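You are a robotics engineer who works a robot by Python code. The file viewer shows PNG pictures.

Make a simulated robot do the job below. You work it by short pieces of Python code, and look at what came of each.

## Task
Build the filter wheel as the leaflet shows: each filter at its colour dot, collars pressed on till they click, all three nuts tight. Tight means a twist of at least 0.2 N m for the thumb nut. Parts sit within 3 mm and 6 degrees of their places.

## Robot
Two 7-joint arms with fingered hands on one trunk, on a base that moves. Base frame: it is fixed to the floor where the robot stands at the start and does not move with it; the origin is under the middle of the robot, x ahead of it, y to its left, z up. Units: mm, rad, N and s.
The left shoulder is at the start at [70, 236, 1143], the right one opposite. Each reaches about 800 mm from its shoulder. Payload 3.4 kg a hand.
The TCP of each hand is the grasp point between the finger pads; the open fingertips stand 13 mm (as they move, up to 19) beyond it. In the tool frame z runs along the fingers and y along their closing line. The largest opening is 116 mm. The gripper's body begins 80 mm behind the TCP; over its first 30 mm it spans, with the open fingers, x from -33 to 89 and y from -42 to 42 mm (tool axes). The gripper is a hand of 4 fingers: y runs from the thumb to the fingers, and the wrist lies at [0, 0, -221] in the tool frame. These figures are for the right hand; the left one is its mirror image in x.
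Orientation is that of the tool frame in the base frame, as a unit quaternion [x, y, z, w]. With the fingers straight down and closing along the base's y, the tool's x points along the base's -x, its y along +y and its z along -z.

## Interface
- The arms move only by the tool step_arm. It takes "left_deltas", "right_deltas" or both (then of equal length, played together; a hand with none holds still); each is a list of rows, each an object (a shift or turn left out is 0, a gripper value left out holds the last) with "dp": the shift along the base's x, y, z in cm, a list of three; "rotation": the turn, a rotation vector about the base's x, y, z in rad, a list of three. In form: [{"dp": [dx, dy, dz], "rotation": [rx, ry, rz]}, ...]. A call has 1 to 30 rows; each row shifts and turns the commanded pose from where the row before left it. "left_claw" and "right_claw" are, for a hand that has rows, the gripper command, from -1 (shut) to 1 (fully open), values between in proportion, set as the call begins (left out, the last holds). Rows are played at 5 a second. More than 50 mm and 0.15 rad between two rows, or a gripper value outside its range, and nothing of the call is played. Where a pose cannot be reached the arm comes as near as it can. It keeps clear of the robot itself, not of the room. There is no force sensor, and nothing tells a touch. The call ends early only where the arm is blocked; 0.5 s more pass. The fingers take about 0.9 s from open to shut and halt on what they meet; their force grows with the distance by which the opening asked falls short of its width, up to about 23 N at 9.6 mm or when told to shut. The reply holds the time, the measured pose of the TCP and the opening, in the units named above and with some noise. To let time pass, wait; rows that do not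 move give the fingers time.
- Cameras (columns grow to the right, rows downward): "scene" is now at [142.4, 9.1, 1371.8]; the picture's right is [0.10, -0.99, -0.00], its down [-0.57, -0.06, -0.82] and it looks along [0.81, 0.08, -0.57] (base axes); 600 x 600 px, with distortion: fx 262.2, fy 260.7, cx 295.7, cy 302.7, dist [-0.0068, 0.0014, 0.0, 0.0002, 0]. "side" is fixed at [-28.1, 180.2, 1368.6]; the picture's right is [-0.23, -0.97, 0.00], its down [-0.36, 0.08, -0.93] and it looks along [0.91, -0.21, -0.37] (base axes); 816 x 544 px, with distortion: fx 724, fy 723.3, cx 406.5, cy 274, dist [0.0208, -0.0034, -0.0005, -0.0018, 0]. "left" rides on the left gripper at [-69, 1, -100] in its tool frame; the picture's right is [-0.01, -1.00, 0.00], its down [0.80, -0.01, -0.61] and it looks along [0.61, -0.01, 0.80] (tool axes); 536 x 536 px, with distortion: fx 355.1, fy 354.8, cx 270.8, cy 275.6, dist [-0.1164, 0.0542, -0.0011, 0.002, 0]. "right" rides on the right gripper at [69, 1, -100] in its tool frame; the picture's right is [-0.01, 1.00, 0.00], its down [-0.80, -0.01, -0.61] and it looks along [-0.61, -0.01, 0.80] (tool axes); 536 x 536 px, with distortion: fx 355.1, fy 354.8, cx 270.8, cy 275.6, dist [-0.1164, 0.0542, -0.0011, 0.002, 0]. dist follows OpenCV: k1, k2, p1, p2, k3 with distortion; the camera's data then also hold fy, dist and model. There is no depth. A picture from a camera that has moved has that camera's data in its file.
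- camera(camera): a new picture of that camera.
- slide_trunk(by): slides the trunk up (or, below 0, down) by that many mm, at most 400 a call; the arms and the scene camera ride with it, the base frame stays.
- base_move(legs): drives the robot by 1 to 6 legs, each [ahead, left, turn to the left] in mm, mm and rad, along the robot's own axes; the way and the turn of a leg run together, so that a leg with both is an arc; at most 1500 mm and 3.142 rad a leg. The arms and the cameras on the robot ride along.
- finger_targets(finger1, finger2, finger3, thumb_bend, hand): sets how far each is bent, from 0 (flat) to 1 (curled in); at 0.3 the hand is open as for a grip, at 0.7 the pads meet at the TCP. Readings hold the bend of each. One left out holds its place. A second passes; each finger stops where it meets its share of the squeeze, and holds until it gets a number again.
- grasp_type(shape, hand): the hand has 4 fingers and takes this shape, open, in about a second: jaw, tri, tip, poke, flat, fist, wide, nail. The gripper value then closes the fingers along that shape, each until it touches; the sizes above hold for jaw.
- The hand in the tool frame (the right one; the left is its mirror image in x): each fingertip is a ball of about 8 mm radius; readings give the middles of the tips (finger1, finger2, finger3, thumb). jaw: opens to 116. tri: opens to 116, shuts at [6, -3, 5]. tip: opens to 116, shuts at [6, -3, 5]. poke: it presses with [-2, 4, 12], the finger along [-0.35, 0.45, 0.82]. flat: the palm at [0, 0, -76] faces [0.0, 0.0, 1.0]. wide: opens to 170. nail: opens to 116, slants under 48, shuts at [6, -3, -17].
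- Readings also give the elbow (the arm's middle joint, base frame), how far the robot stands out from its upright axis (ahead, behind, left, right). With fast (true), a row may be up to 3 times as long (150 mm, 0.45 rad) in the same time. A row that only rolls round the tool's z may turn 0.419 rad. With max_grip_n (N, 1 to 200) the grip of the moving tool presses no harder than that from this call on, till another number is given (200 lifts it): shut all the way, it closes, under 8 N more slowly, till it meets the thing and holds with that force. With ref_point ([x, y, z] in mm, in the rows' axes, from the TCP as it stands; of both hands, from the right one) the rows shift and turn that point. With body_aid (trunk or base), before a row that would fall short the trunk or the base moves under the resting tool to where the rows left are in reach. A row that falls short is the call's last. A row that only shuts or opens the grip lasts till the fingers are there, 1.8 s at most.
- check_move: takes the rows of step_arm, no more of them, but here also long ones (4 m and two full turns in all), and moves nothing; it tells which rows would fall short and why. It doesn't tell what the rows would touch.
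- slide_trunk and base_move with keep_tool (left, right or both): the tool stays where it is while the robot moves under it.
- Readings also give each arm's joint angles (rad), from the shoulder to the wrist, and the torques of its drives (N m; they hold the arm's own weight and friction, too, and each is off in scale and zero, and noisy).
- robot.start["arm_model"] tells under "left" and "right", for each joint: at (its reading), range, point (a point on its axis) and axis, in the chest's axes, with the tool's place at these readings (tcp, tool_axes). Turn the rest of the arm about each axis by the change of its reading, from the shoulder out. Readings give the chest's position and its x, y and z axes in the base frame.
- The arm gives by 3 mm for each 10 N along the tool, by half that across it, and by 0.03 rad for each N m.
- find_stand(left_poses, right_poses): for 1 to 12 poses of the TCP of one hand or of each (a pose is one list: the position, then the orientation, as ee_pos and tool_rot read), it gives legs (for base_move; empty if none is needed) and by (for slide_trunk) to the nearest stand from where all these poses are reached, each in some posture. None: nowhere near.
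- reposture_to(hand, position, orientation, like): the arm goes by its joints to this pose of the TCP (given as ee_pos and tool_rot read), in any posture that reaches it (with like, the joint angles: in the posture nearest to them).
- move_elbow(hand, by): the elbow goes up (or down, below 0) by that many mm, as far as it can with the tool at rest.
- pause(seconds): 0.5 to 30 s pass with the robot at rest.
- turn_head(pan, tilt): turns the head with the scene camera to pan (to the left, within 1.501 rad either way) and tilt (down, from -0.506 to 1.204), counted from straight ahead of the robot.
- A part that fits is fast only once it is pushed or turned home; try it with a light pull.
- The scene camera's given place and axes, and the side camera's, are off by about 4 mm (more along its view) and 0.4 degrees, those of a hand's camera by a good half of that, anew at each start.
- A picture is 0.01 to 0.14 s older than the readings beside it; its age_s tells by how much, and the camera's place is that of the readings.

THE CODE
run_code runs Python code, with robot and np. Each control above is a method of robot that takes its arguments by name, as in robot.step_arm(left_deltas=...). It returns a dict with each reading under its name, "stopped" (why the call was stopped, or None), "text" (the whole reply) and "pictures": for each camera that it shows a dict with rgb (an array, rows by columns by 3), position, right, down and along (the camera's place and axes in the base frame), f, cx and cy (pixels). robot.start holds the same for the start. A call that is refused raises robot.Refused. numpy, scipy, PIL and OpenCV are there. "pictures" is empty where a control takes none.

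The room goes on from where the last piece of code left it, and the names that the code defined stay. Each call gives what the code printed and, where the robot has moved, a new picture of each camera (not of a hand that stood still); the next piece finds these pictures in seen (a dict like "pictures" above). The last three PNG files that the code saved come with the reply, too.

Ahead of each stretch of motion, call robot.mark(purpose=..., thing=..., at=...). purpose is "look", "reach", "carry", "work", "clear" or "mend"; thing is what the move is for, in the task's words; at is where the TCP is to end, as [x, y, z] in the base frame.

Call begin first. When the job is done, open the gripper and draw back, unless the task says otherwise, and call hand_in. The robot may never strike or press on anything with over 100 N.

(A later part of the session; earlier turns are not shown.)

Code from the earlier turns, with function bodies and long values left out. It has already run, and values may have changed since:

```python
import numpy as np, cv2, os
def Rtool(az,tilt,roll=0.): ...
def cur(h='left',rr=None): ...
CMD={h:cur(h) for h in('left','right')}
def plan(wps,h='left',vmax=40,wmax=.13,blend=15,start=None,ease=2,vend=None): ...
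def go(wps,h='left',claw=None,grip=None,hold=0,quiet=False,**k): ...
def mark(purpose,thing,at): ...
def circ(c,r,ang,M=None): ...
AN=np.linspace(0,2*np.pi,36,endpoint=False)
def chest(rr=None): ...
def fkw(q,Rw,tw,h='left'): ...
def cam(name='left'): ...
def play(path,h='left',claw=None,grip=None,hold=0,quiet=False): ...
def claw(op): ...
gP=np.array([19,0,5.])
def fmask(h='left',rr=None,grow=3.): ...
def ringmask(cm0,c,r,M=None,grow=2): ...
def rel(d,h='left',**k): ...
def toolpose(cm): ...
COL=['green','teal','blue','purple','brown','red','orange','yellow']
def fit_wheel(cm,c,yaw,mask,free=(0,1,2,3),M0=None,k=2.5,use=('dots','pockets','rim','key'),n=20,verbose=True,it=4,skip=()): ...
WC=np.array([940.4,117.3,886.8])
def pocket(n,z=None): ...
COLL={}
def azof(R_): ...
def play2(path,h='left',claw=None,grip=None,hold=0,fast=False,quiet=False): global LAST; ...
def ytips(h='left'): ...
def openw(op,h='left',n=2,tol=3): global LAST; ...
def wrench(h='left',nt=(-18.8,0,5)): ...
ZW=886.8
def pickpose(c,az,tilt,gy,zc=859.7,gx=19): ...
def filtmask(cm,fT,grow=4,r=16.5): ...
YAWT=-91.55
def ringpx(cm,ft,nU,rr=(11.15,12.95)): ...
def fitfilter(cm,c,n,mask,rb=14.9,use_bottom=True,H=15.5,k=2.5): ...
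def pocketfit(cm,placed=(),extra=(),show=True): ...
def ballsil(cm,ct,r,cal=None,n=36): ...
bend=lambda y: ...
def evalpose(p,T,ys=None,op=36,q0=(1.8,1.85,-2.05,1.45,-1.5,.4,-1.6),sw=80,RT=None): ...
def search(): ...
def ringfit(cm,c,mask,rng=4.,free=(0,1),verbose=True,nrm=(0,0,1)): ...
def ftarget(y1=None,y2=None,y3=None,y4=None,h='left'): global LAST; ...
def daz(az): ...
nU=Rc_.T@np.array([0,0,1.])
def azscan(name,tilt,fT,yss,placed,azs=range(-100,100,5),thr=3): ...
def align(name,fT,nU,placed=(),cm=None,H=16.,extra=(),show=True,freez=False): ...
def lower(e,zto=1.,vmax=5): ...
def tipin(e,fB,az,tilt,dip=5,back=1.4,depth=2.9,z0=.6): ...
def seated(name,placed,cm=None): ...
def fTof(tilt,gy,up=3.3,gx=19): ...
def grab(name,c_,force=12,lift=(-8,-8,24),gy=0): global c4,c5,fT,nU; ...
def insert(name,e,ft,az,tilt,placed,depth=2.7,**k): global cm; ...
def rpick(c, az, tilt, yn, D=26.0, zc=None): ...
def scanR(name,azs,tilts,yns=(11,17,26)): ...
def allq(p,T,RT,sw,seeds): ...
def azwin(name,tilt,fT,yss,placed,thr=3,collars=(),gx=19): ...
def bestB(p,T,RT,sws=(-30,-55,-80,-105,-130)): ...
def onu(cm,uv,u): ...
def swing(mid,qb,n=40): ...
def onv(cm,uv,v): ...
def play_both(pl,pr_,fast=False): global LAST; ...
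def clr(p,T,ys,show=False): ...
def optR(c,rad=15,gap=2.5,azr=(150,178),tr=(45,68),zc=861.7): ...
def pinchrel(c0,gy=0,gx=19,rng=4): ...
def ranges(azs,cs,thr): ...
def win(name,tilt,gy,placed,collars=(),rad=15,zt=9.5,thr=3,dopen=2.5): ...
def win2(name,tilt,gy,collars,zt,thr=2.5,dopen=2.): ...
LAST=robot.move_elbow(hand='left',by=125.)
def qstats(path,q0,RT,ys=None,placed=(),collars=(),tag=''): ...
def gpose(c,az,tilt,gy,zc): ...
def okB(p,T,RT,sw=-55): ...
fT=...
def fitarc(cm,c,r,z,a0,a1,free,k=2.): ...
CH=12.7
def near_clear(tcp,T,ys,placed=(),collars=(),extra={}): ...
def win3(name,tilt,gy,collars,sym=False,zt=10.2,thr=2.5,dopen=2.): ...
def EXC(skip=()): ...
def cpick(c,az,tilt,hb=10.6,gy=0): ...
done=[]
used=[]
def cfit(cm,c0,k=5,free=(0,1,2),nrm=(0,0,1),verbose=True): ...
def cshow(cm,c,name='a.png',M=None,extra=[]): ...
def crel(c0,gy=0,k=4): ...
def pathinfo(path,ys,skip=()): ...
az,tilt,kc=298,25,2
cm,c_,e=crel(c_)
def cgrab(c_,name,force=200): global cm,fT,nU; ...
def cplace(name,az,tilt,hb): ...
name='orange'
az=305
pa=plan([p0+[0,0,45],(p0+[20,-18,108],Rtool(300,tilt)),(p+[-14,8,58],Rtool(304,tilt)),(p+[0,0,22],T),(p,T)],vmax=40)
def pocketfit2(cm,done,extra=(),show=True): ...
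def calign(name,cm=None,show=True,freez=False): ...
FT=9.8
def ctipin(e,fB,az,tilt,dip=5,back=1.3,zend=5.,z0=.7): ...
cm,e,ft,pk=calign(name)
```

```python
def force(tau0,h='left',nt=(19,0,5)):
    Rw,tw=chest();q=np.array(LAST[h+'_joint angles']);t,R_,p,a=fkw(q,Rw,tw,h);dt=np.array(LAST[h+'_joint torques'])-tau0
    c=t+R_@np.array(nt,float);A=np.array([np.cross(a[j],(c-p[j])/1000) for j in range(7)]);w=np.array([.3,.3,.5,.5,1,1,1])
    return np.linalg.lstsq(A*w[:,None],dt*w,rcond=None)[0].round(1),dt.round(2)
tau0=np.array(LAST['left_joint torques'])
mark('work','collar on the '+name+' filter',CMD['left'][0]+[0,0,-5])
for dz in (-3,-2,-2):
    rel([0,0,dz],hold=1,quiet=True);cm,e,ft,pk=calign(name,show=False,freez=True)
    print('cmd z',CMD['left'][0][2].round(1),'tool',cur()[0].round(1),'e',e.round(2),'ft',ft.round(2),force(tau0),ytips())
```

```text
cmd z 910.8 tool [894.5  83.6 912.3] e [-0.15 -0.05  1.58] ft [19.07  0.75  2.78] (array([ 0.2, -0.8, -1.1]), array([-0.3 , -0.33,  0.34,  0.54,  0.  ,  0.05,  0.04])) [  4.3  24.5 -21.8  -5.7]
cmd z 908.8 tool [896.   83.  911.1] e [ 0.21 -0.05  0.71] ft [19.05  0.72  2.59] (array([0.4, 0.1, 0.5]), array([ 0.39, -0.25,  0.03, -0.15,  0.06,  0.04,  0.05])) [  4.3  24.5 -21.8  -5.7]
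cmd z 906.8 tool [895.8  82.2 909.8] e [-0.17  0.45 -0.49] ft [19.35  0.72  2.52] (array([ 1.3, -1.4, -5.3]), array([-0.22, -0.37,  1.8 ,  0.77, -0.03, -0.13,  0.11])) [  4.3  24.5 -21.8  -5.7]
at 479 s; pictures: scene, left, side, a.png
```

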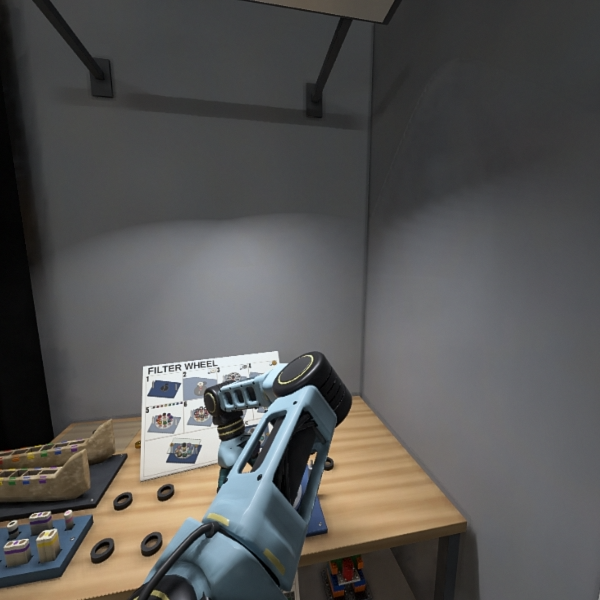

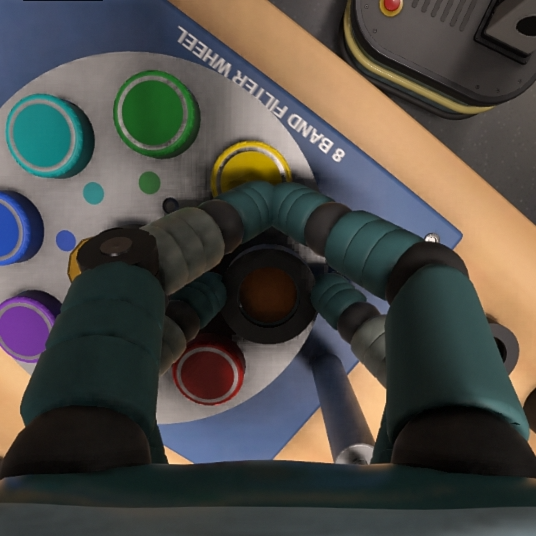

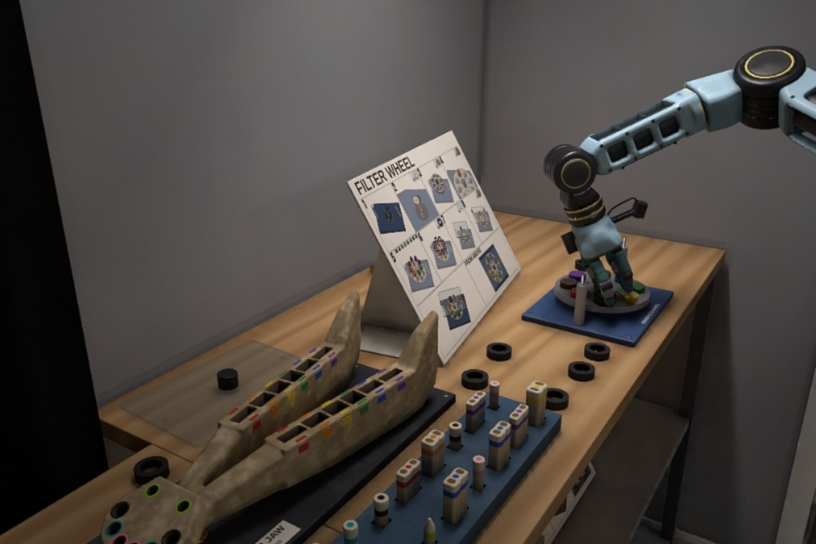

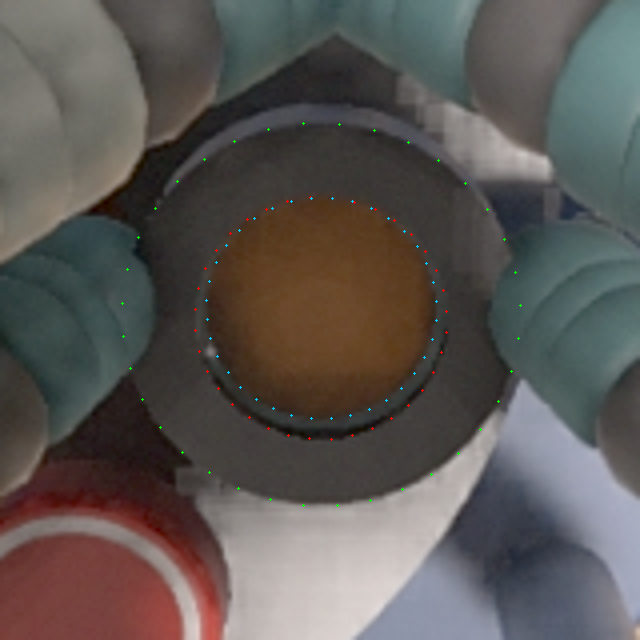

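```python
for dz in (-2.5,-2.5):
    rel([0,0,dz],hold=1,quiet=True);cm,e,ft,pk=calign(name,show=False,freez=True)
    print('cmd z',CMD['left'][0][2].round(1),'tool',cur()[0].round(1),'e',e.round(2),'ft',ft.round(2),force(tau0),ytips())
```

```text
cmd z 904.3 tool [895.8  82.  909.6] e [-0.21  0.52 -0.53] ft [19.35  0.66  2.37] (array([ 1. , -3.7, -8. ]), array([-0.44,  0.03,  2.63,  1.87, -0.41, -0.02,  0.09])) [  4.3  24.5 -21.8  -5.7]
cmd z 901.8 tool [895.9  82.  909.3] e [-0.18  0.52 -0.54] ft [19.27  0.53  2.14] (array([  0.2,  -3.2, -12.3]), array([-1.07,  1.21,  3.09,  2.45, -0.39, -0.5 ,  0.17])) [  4.3  24.5 -21.8  -5.7]
at 483 s; pictures: scene, side, a.png
```

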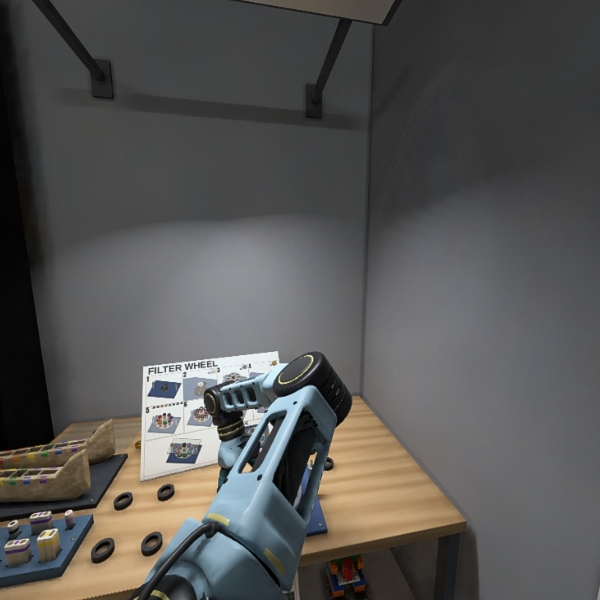

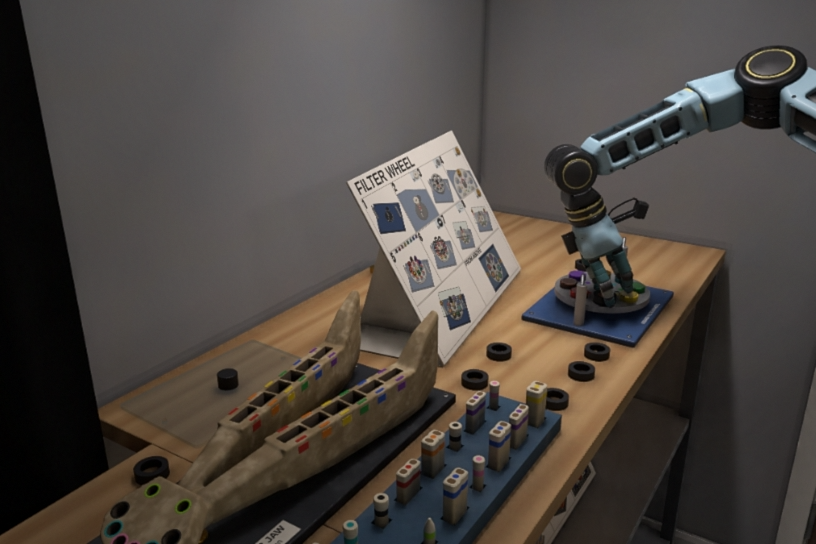

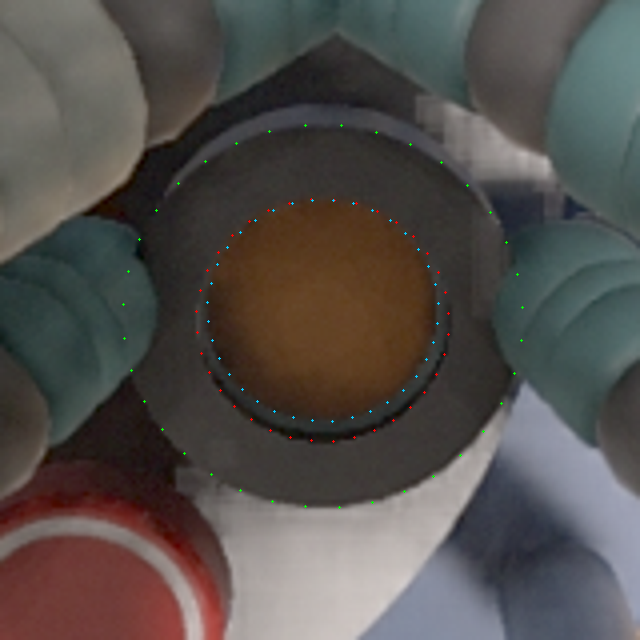

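```python
for dz in (8.5,2.5):
    rel([0,0,dz],hold=1,quiet=True,vmax=5);cm,e,ft,pk=calign(name,show=False,freez=True)
    print('cmd z',CMD['left'][0][2].round(1),'tool',cur()[0].round(1),'e',e.round(2),'ft',ft.round(2),force(tau0),ytips())
```

```text
cmd z 910.3 tool [896.   82.5 909.6] e [-0.18  0.32 -0.17] ft [19.27  0.44  2.92] (array([ 2.3, -0.9,  3.1]), array([ 1.37, -1.37,  0.42, -0.65,  0.12,  0.64,  0.07])) [  4.3  24.5 -21.5  -5.7]
cmd z 912.8 tool [895.8  84.1 913.3] e [-0.21  0.3  -0.18] ft [20.    0.22  4.74] (array([2.1, 0.4, 6.7]), array([ 2.17, -2.58, -0.66, -0.91,  0.26,  0.58,  0.01])) [  4.3  22.2 -21.5  -5.7]
at 488 s; pictures: scene, left, side, a.png
```

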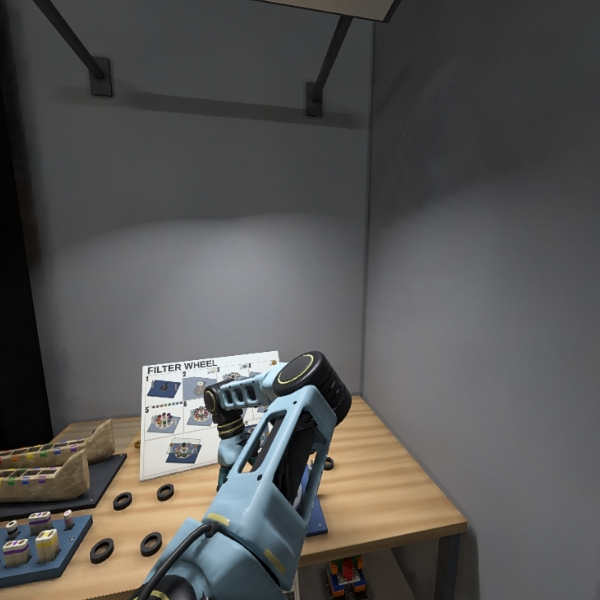

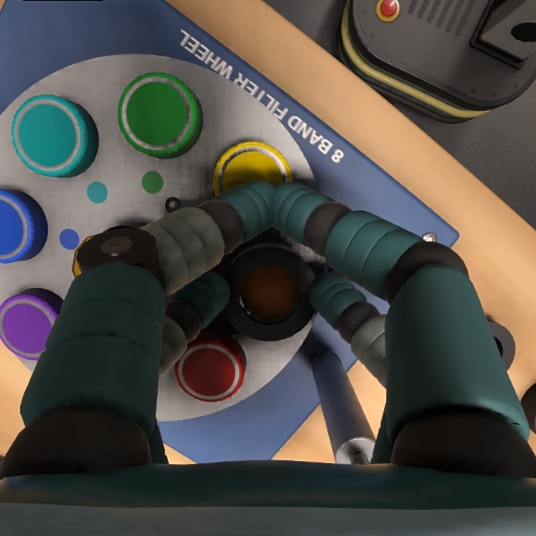

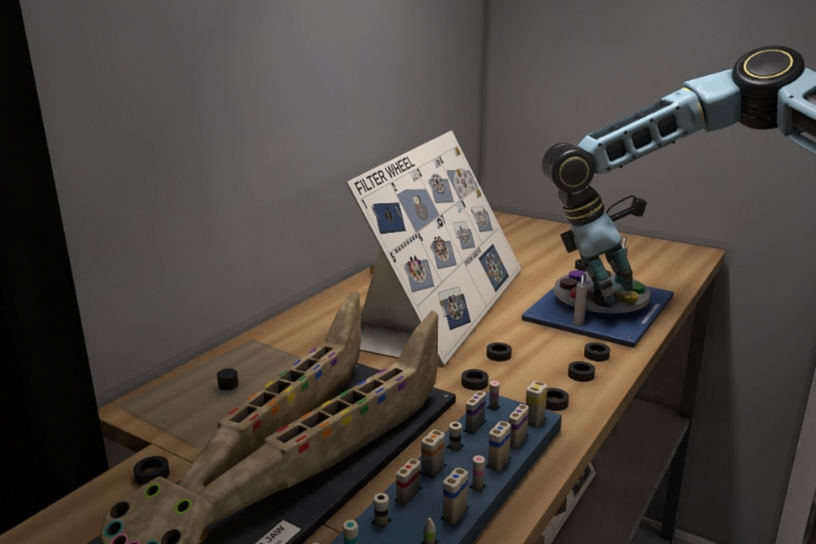

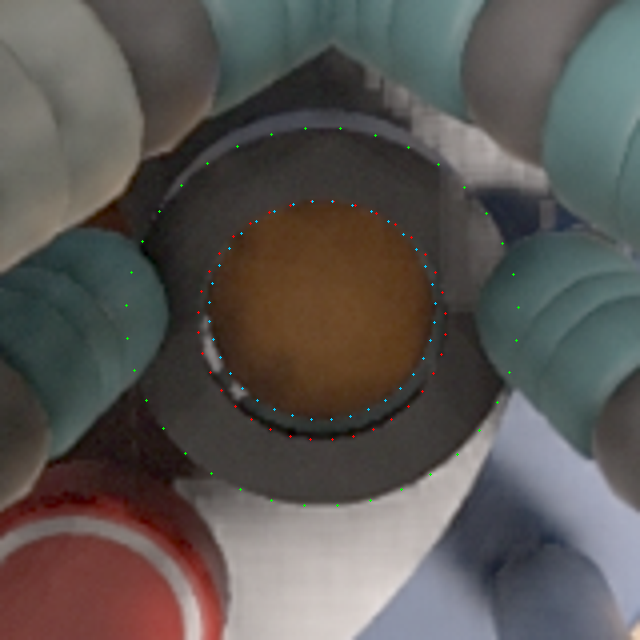

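```python
done.append(name)
mark('clear','collar on the '+name+' filter',CMD['left'][0]+[0,0,50])
openw(43,tol=2)
ysO=[30.5]*4
az,tilt,kc=256,25,5
p,T=cpick(COLL[kc],az,tilt);p0,T0=CMD['left']
pa=plan([p0+[0,0,50],(p0+[-35,-15,75],Rtool(292,25)),(p+[10,-5,100],Rtool(262,25)),(p+[0,0,65],T),(p+[0,0,28],T)],vmax=40)
pathinfo(pa,ysO)
```

```text
open 0 [ 30.3  29.7 -29.7 -28.5] 489.3
near [2.0, 7.4, 24.4, 38.1, 45.7, 41.4, 38.2, 42.7, 49.8, 39.5, 28.1, 20.3]
obs [13, 20, 34, 38, 44, 41, 38, 41, 48, 38, 27, 23]
 n 12 jm 0.30(q6) err 0.1 arm 116 q [2.07 0.68 1.74 1.6  0.77 1.34 0.66] elbow [ 966.  -66. 1233.]
at 489 s; pictures: scene, left, side
```

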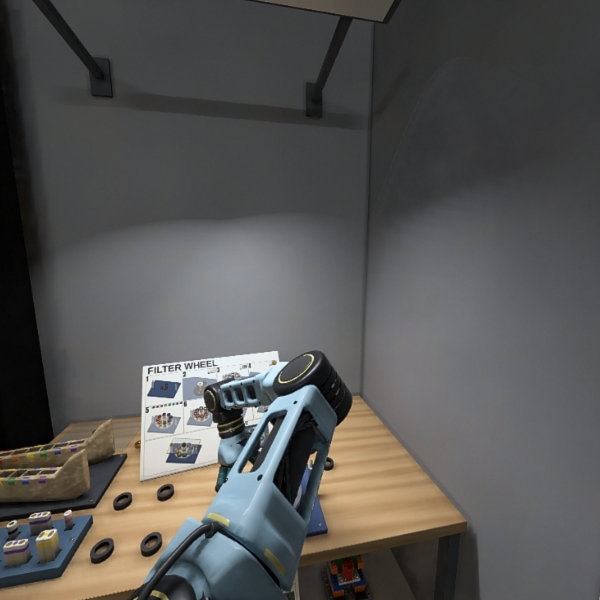

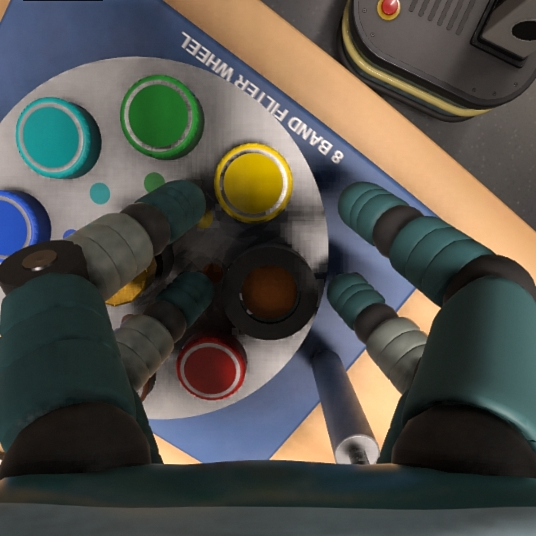

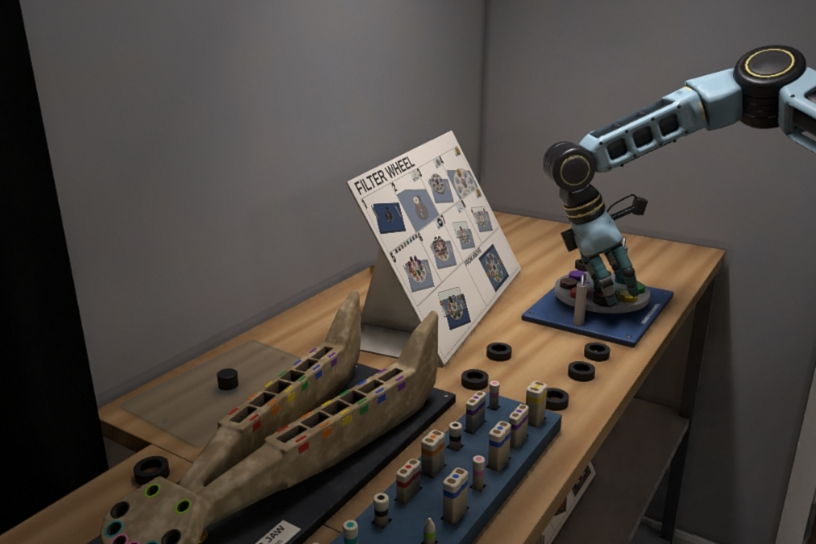

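```python
def capproach(pa,kc,az,tilt):
    global cm,c_,e
    mark('reach','collar',cpick(COLL[kc],az,tilt)[0])
    play2(pa,hold=1)
    if LAST['stopped']: return
    cm=cam('left');c_,_=cfit(cm,COLL[kc])
    if np.linalg.norm(c_-COLL[kc])>4: cshow(cm,c_);print('odd fit');return
    off=CMD['left'][0]-toolpose(cm)[0]
    c_[2]=(c_[2]+861.9)/2
    p,T=pickpose(c_,az,tilt,0,zc=c_[2]-1.9)
    go([(p+.6*off+[0,0,13],T),(p+.6*off+[0,0,-.5],T)],vmax=10,hold=2,blend=4,claw=claw(47))
    cm,c_,e=crel(c_);cshow(cm,c_)
capproach(pa,kc,az,tilt)
```

```text
t=492.0 tcp [766.5  51.3 902.1] err [ 1.4 -1.1  1.7] [-2.  2. -1.] open 43.6 q [2.08 0.68 1.75 1.6  0.76 1.33 0.66] elb [ 968.  -66. 1234.] cz 1144.8
 disc [767.37  66.92 861.66] n [0. 0. 1.] med 0.21 78
t=493.4 tcp [765.4  52.1 872.4] err [ 1.7 -0.4  1.6] [0. 2. 1.] open 47.0 q [2.04 0.73 1.82 1.58 0.78 1.27 0.68] elb [ 962.  -60. 1224.] cz 1144.8
 disc [769.03  66.25 862.1 ] n [0. 0. 1.] med 0.22 77
collar top rel. pinch: along 0.36 y 0.53 up 1.84 | tool [765.   52.1 872.8] tips [ 31.4  31.9 -30.4 -31.5]
at 493 s; pictures: scene, left, side, a.png
```

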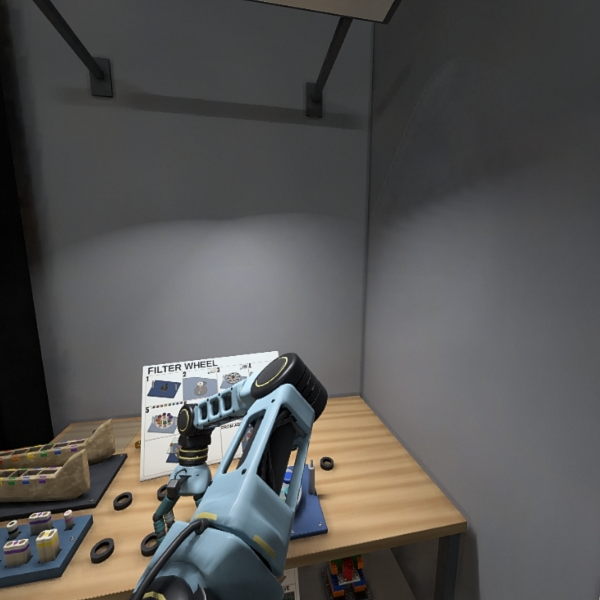

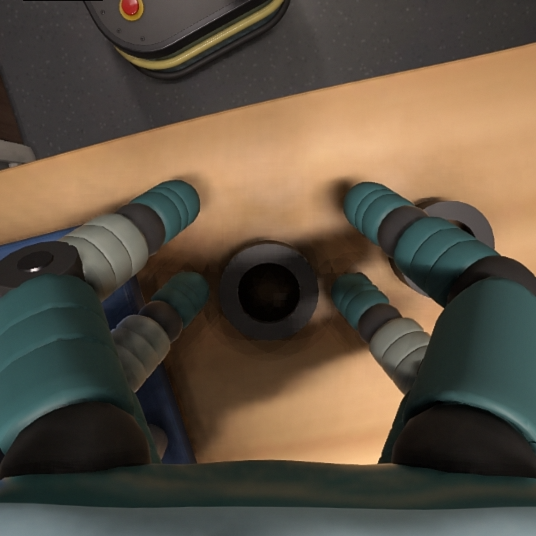

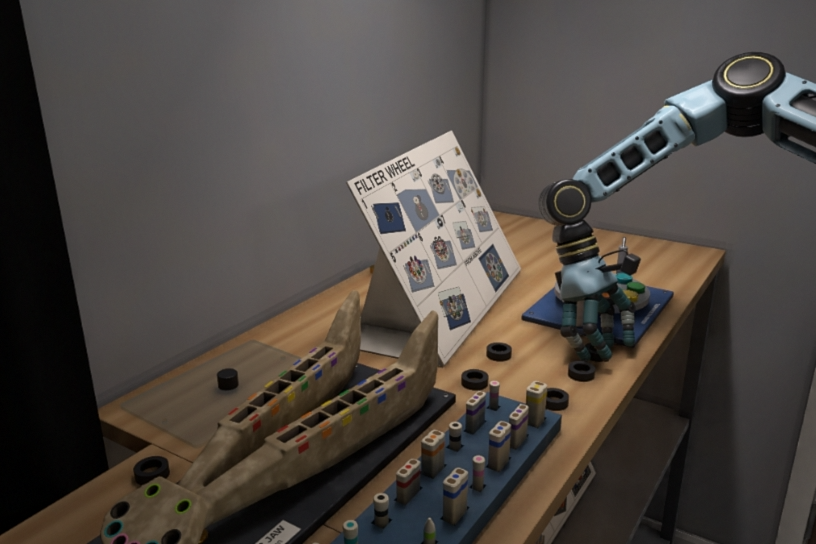

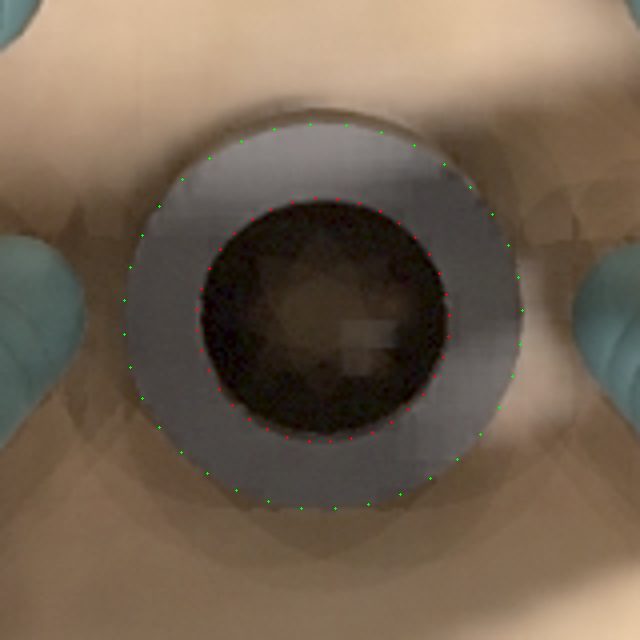

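```python
name='teal';cgrab(c_,name);used.append(kc)
az=231;p,T=cplace(name,az,tilt,20);p0,T0=CMD['left']
pa=plan([p0+[0,0,45],(p0+[40,-12,85],Rtool(252,tilt)),(p+[-45,-22,42],Rtool(235,tilt)),(p+[0,0,22],T),(p,T)],vmax=40)
ysG=np.abs(ytips());pathinfo(pa,ysG);print([(a+b@fT).round() for a,b in pa])
```

```text
closed [  6.5  24.4 -22.   -1.5] 499.2
 disc [769.81  66.55 862.37] n [0. 0. 1.] med 0.27 61
collar top rel. pinch: along -0.12 y 1.15 up 1.68 | tool [765.   52.  873.3] tips [  6.5  24.4 -22.   -1.5]
[18.4   1.15  3.42] [-0.42 -0.   -0.91]
near [17.6, 22.0, 28.8, 45.7, 47.3, 28.2, 40.0, 40.1, 24.7, 17.0, 13.5]
obs [17, 20, 28, 44, 46, 26, 39, 70, 48, 28, 21]
 n 11 jm 0.46(q6) err 0.2 arm 89 q [1.95 0.31 1.96 1.32 0.76 1.52 0.83] elbow [1049. -135. 1228.]
[array([769.,  67., 860.]), array([769.,  67., 874.]), array([772.,  66., 905.]), array([796.,  59., 931.]), array([827.,  57., 947.]), array([864.,  62., 952.]), array([901.,  67., 956.]), array([938.,  73., 960.]), array([971.,  85., 950.]), array([991.,  94., 933.]), array([992.,  94., 919.])]
at 499 s; pictures: scene, left, side, a.png
```

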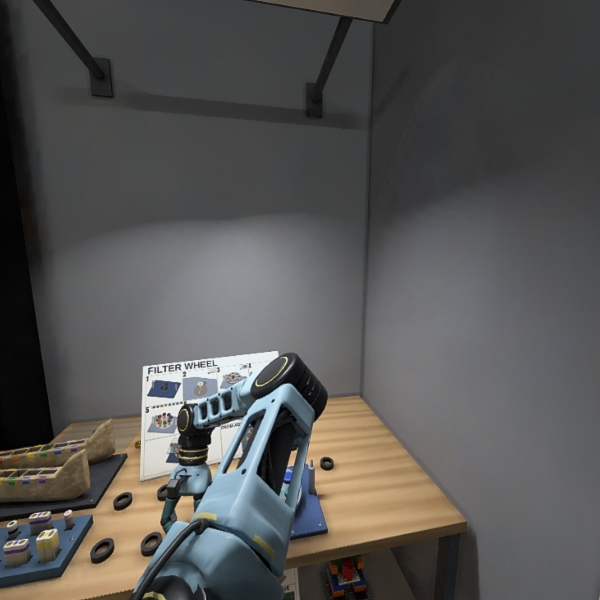

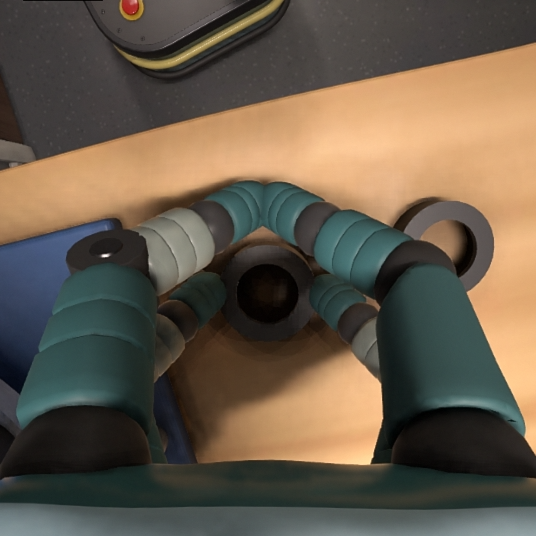

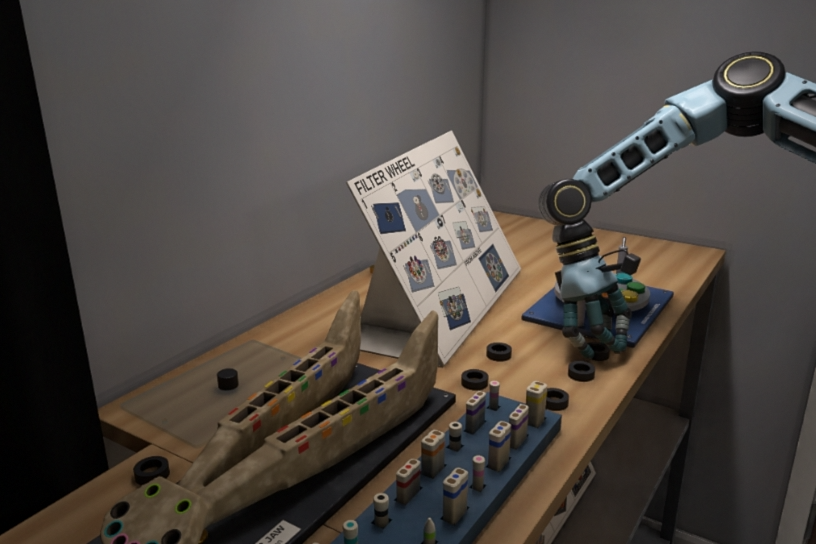

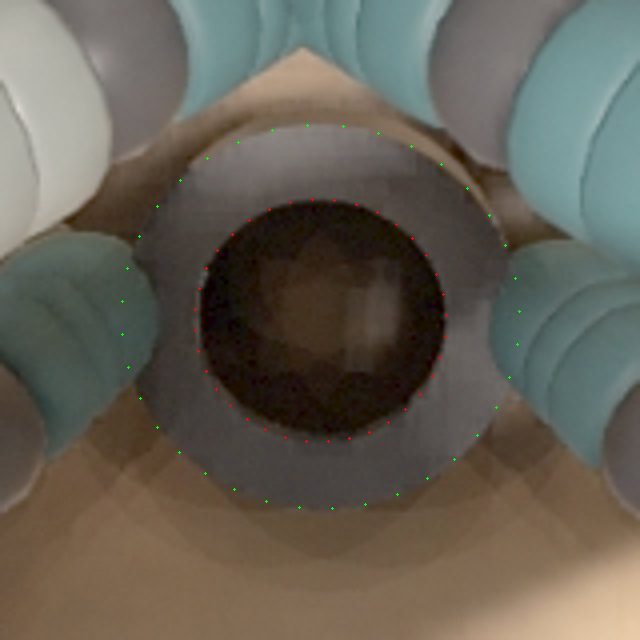

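```python
def ccarry(pa,name):
    global cm,e,ft,pk
    play(pa,hold=1)
    if LAST['stopped']: return
    cm,e,ft,pk=calign(name)
    if np.linalg.norm(e[:2])<4.5 and 16<e[2]<25 and np.linalg.norm(ft-fT)<1:
        lower(e*[.8,.8,1],zto=11.3);cm,e,ft,pk=calign(name)
ccarry(pa,name)
```

```text
t=503.9 tcp [978.6  82.5 932.4] err [-2.5 -0.8  2. ] [5. 5. 0.] open 8.5 q [1.95 0.3  1.95 1.34 0.76 1.52 0.82] elb [1053. -136. 1228.] cz 1144.9
 wheel [939.08 118.82 887.22 -91.07   0.     0.  ] med 0.15 n 72
top in tool [18.19  1.19  3.52] [18.12  1.19  3.43] px [266.52 293.76] axis [ 0. -0.  1.] bottom rel. wheel [-0.69 -2.37 20.32] tool [979.4  83.2 931.1] cmd [981.1  83.4 930.4]
t=506.4 tcp [981.6  84.7 922.4] err [-0.  -0.5  1. ] [ 6.  0. -1.] open 8.5 q [1.93 0.32 1.97 1.31 0.77 1.51 0.83] elb [1051. -130. 1225.] cz 1144.9
 wheel [940.82 119.38 887.9  -90.96   0.     0.  ] med 0.15 n 77
top in tool [18.18  1.3   3.53] [18.46  1.3   3.86] px [266.24 293.7 ] axis [-0. -0.  1.] bottom rel. wheel [ 1.23  0.66 11.21] tool [983.   86.9 922.7] cmd [981.6  85.3 921.4]
at 507 s; pictures: scene, left, side, a.png
```

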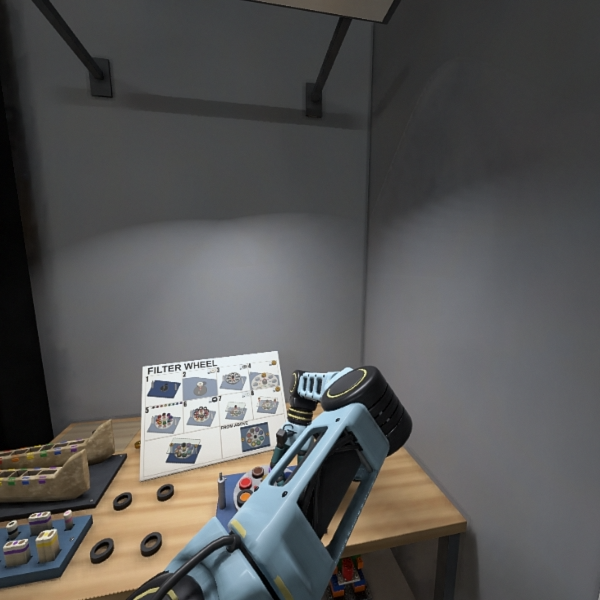

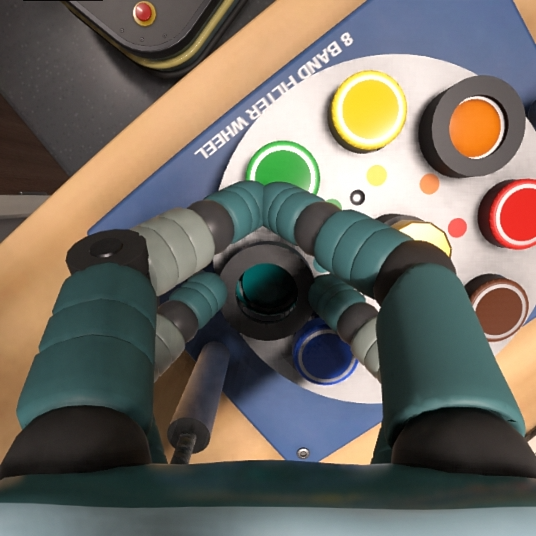

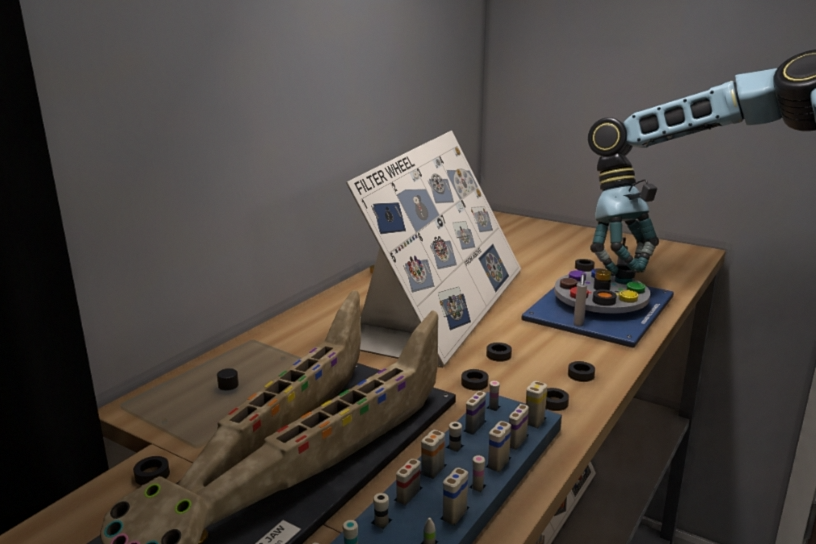

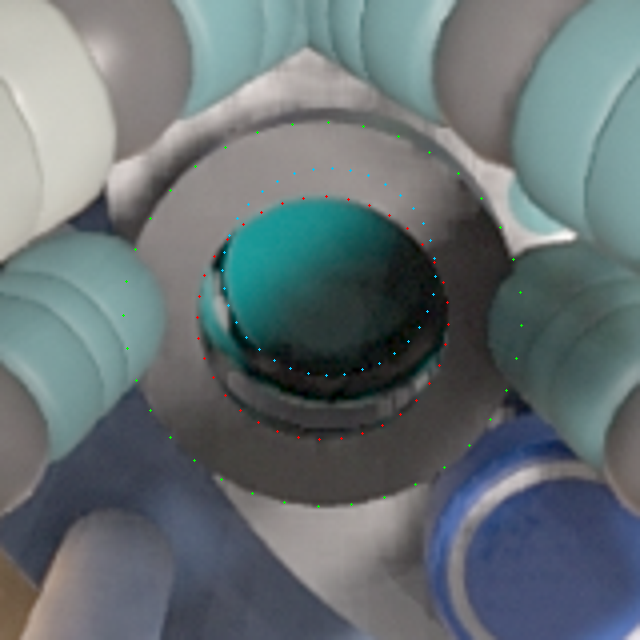

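```python
def cpress(name,e,over=7.,pull=4.5):
    global cm
    tau0=np.array(LAST['left_joint torques']);c0,R0=CMD['left'];zn=c0-[0,0,e[2]+.3]
    mark('work','collar on the '+name+' filter',zn)
    go([zn+[0,0,-over]],vmax=3.5,hold=1,quiet=True);cm,e1,ft1,pk=calign(name,show=False,freez=True)
    print('pressed: e',e1.round(2),'ft',ft1.round(2),force(tau0)[0],ytips())
    go([zn+[0,0,pull]],vmax=5,hold=1,quiet=True);cm,e2,ft2,pk=calign(name,show=False,freez=True)
    print('pulled: e',e2.round(2),'ft',ft2.round(2),force(tau0)[0],ytips());return e2,ft2
def cinsert(name,e,ft,az,tilt):
    play(ctipin(e,ft-CH*nU,az,tilt),hold=1);cm,e,ft,pk=calign(name,freez=True);print(wrench(nt=gP),ytips())
    if e[2]<7 and np.linalg.norm(e[:2])<1.2: return cpress(name,e)
    return e,ft
print(ytips());e,ft=cinsert(name,e,ft,az,tilt)
```

```text
[  6.5  24.4 -22.   -1.5]
t=510.9 tcp [980.4  84.5 916.1] err [ 0.  -0.1  0.9] [ 3.  3. -3.] open 8.5 q [1.92 0.32 1.97 1.32 0.78 1.5  0.82] elb [1052. -133. 1218.] cz 1144.9
 wheel [940.2  118.39 887.49 -90.91   0.     0.  ] med 0.14 n 79
top in tool [18.44  1.43  3.96] [18.44  1.43  3.96] px [265.9 293.5] axis [-0.  0.  1.] bottom rel. wheel [0.51 0.14 5.57] tool [981.5  85.5 917.2] cmd [980.4  84.6 915.2]
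[-1.23 -1.28 -0.08] [  6.5  24.4 -22.   -1.5]
pressed: e [ 0.27  0.24 -0.32] ft [17.86  0.73  2.41] [  0.8   0.1 -14.7] [  6.5  24.4 -22.   -1.5]
pulled: e [ 0.16  0.03 -0.09] ft [18.9   0.93  4.98] [-0.2  0.7  6.1] [  6.5  24.4 -22.   -1.5]
at 515 s; pictures: scene, left, side, a.png
```

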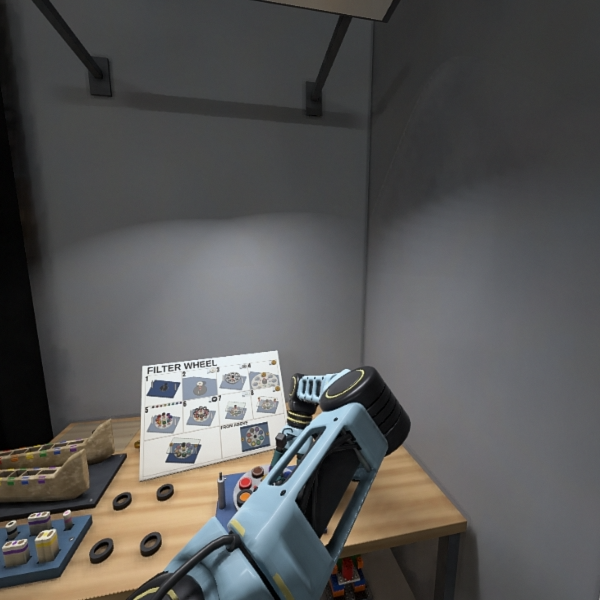

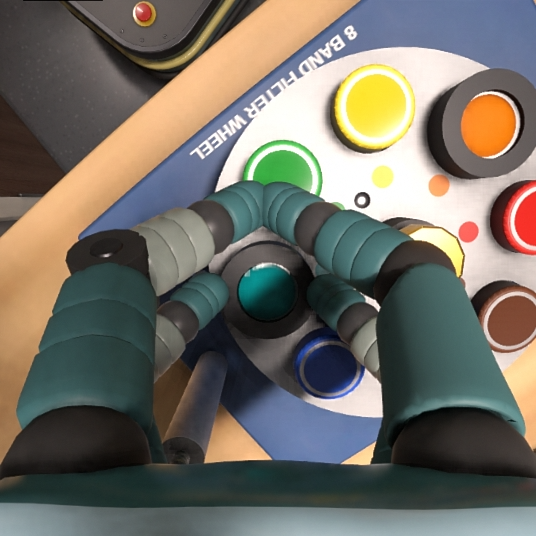

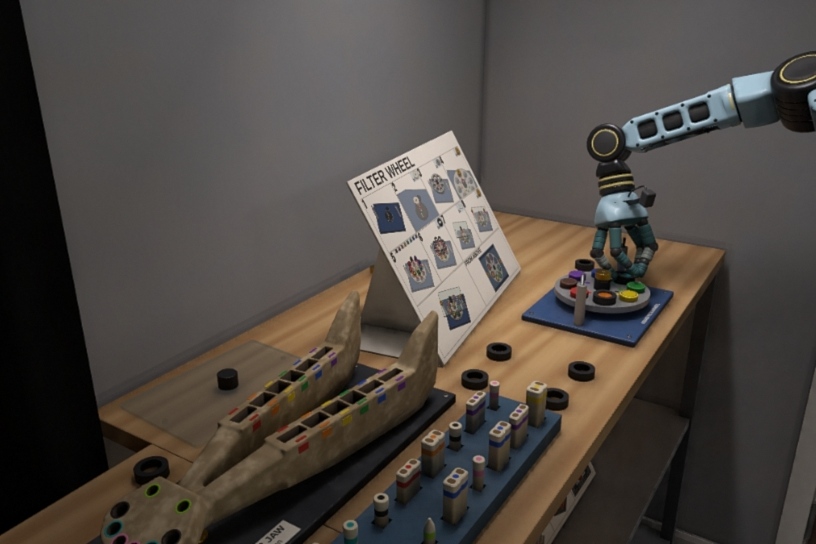

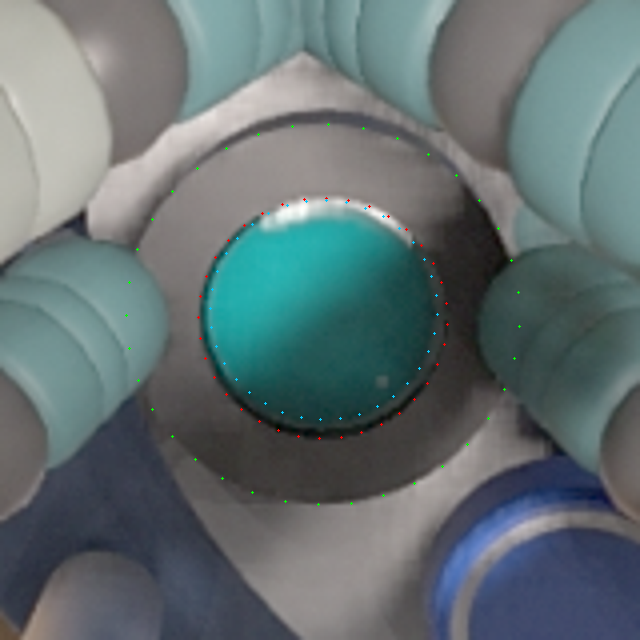

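```python
def crelease(name):
    done.append(name);mark('clear','collar on the '+name+' filter',CMD['left'][0]+[0,0,50]);openw(43,tol=2)
crelease(name)
az,tilt,kc=218,25,4
p,T=cpick(COLL[kc],az,tilt);p0,T0=CMD['left']
pa=plan([p0+[-2,-2,45],(p0+[-70,-25,62],Rtool(228,25)),(p+[90,-10,95],Rtool(220,25)),(p+[8,0,62],T),(p+[0,0,28],T)],vmax=45)
q=pathinfo(pa,ysO)
```

```text
open 0 [ 28.7  29.8 -30.7 -29.5] 517.1
near [1.2, 4.7, 20.7, 32.4, 50.9, 26.6, 31.4, 58.8, 75.5, 57.4, 33.5, 20.3]
obs [12, 20, 39, 70, 52, 26, 29, 57, 74, 78, 76, 73]
 n 12 jm 0.46(q6) err 0.2 arm 124 q [2.22 0.69 1.69 1.72 0.57 0.96 0.06] elbow [ 948.  -68. 1258.]
at 517 s; pictures: scene, left, side
```

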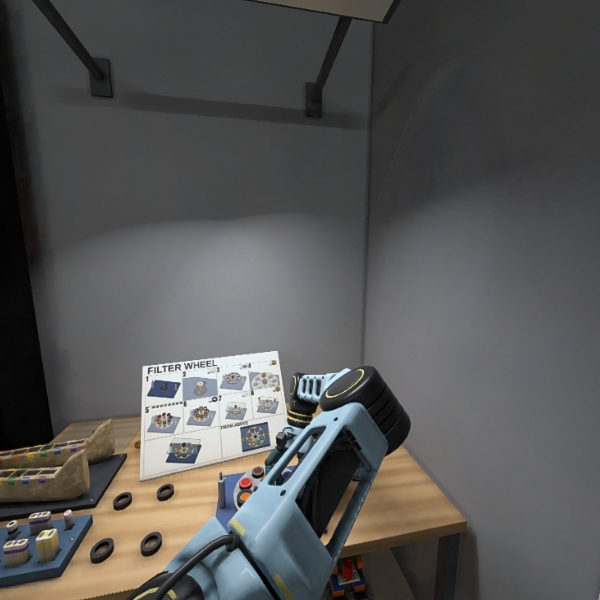

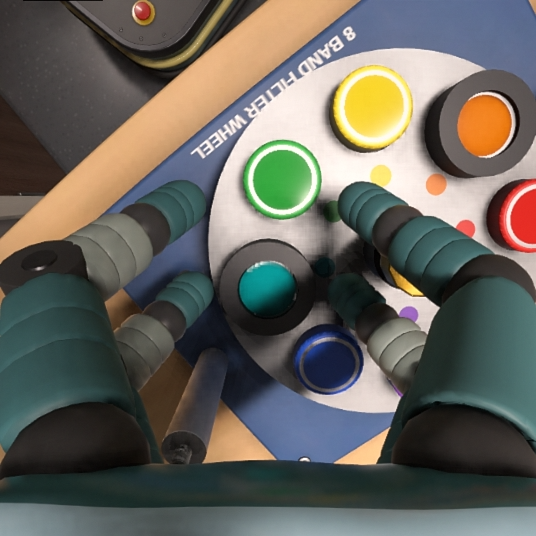

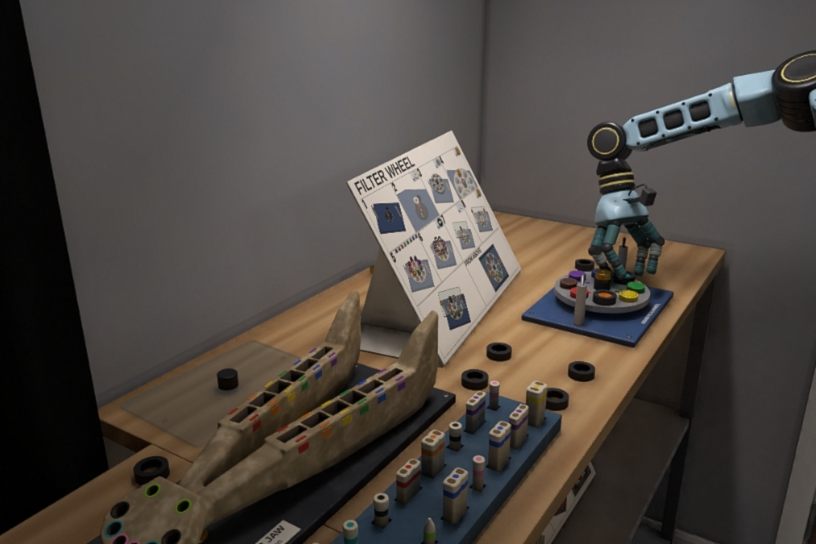

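```python
def capproach(pa,kc,az,tilt,up=2.2):
    global cm,c_,e
    mark('reach','collar',cpick(COLL[kc],az,tilt)[0])
    play2(pa,hold=1)
    if LAST['stopped']: return
    cm=cam('left');c_,_=cfit(cm,COLL[kc])
    if np.linalg.norm(c_-COLL[kc])>4: cshow(cm,c_);print('odd fit');return
    off=CMD['left'][0]-toolpose(cm)[0]
    c_[2]=(c_[2]+861.9)/2
    p,T=pickpose(c_,az,tilt,0,zc=c_[2]-up)
    go([(p+.6*off+[0,0,13],T),(p+.6*off+[0,0,-.5],T)],vmax=10,hold=2,blend=4,claw=claw(47))
    cm,c_,e=crel(c_);cshow(cm,c_)
capproach(pa,kc,az,tilt)
```

```text
t=519.8 tcp [686.6  55.5 903.8] err [-0.2 -2.2  3.4] [-0.  2.  1.] open 42.8 q [2.22 0.69 1.69 1.73 0.57 0.96 0.05] elb [ 951.  -68. 1258.] cz 1144.0
 disc [699.36  66.77 861.71] n [0. 0. 1.] med 0.18 78
t=521.5 tcp [685.9  57.9 873. ] err [-1.5 -0.6  3.6] [2. 1. 3.] open 46.5 q [2.17 0.75 1.77 1.7  0.58 0.9  0.08] elb [ 944.  -58. 1240.] cz 1144.0
 disc [698.8   65.96 861.75] n [0. 0. 1.] med 0.2 79
collar top rel. pinch: along 0.66 y 1.27 up 2.5 | tool [686.7  58.1 871.8] tips [ 30.6  32.  -32.4 -30.8]
at 522 s; pictures: scene, left, side, a.png
```

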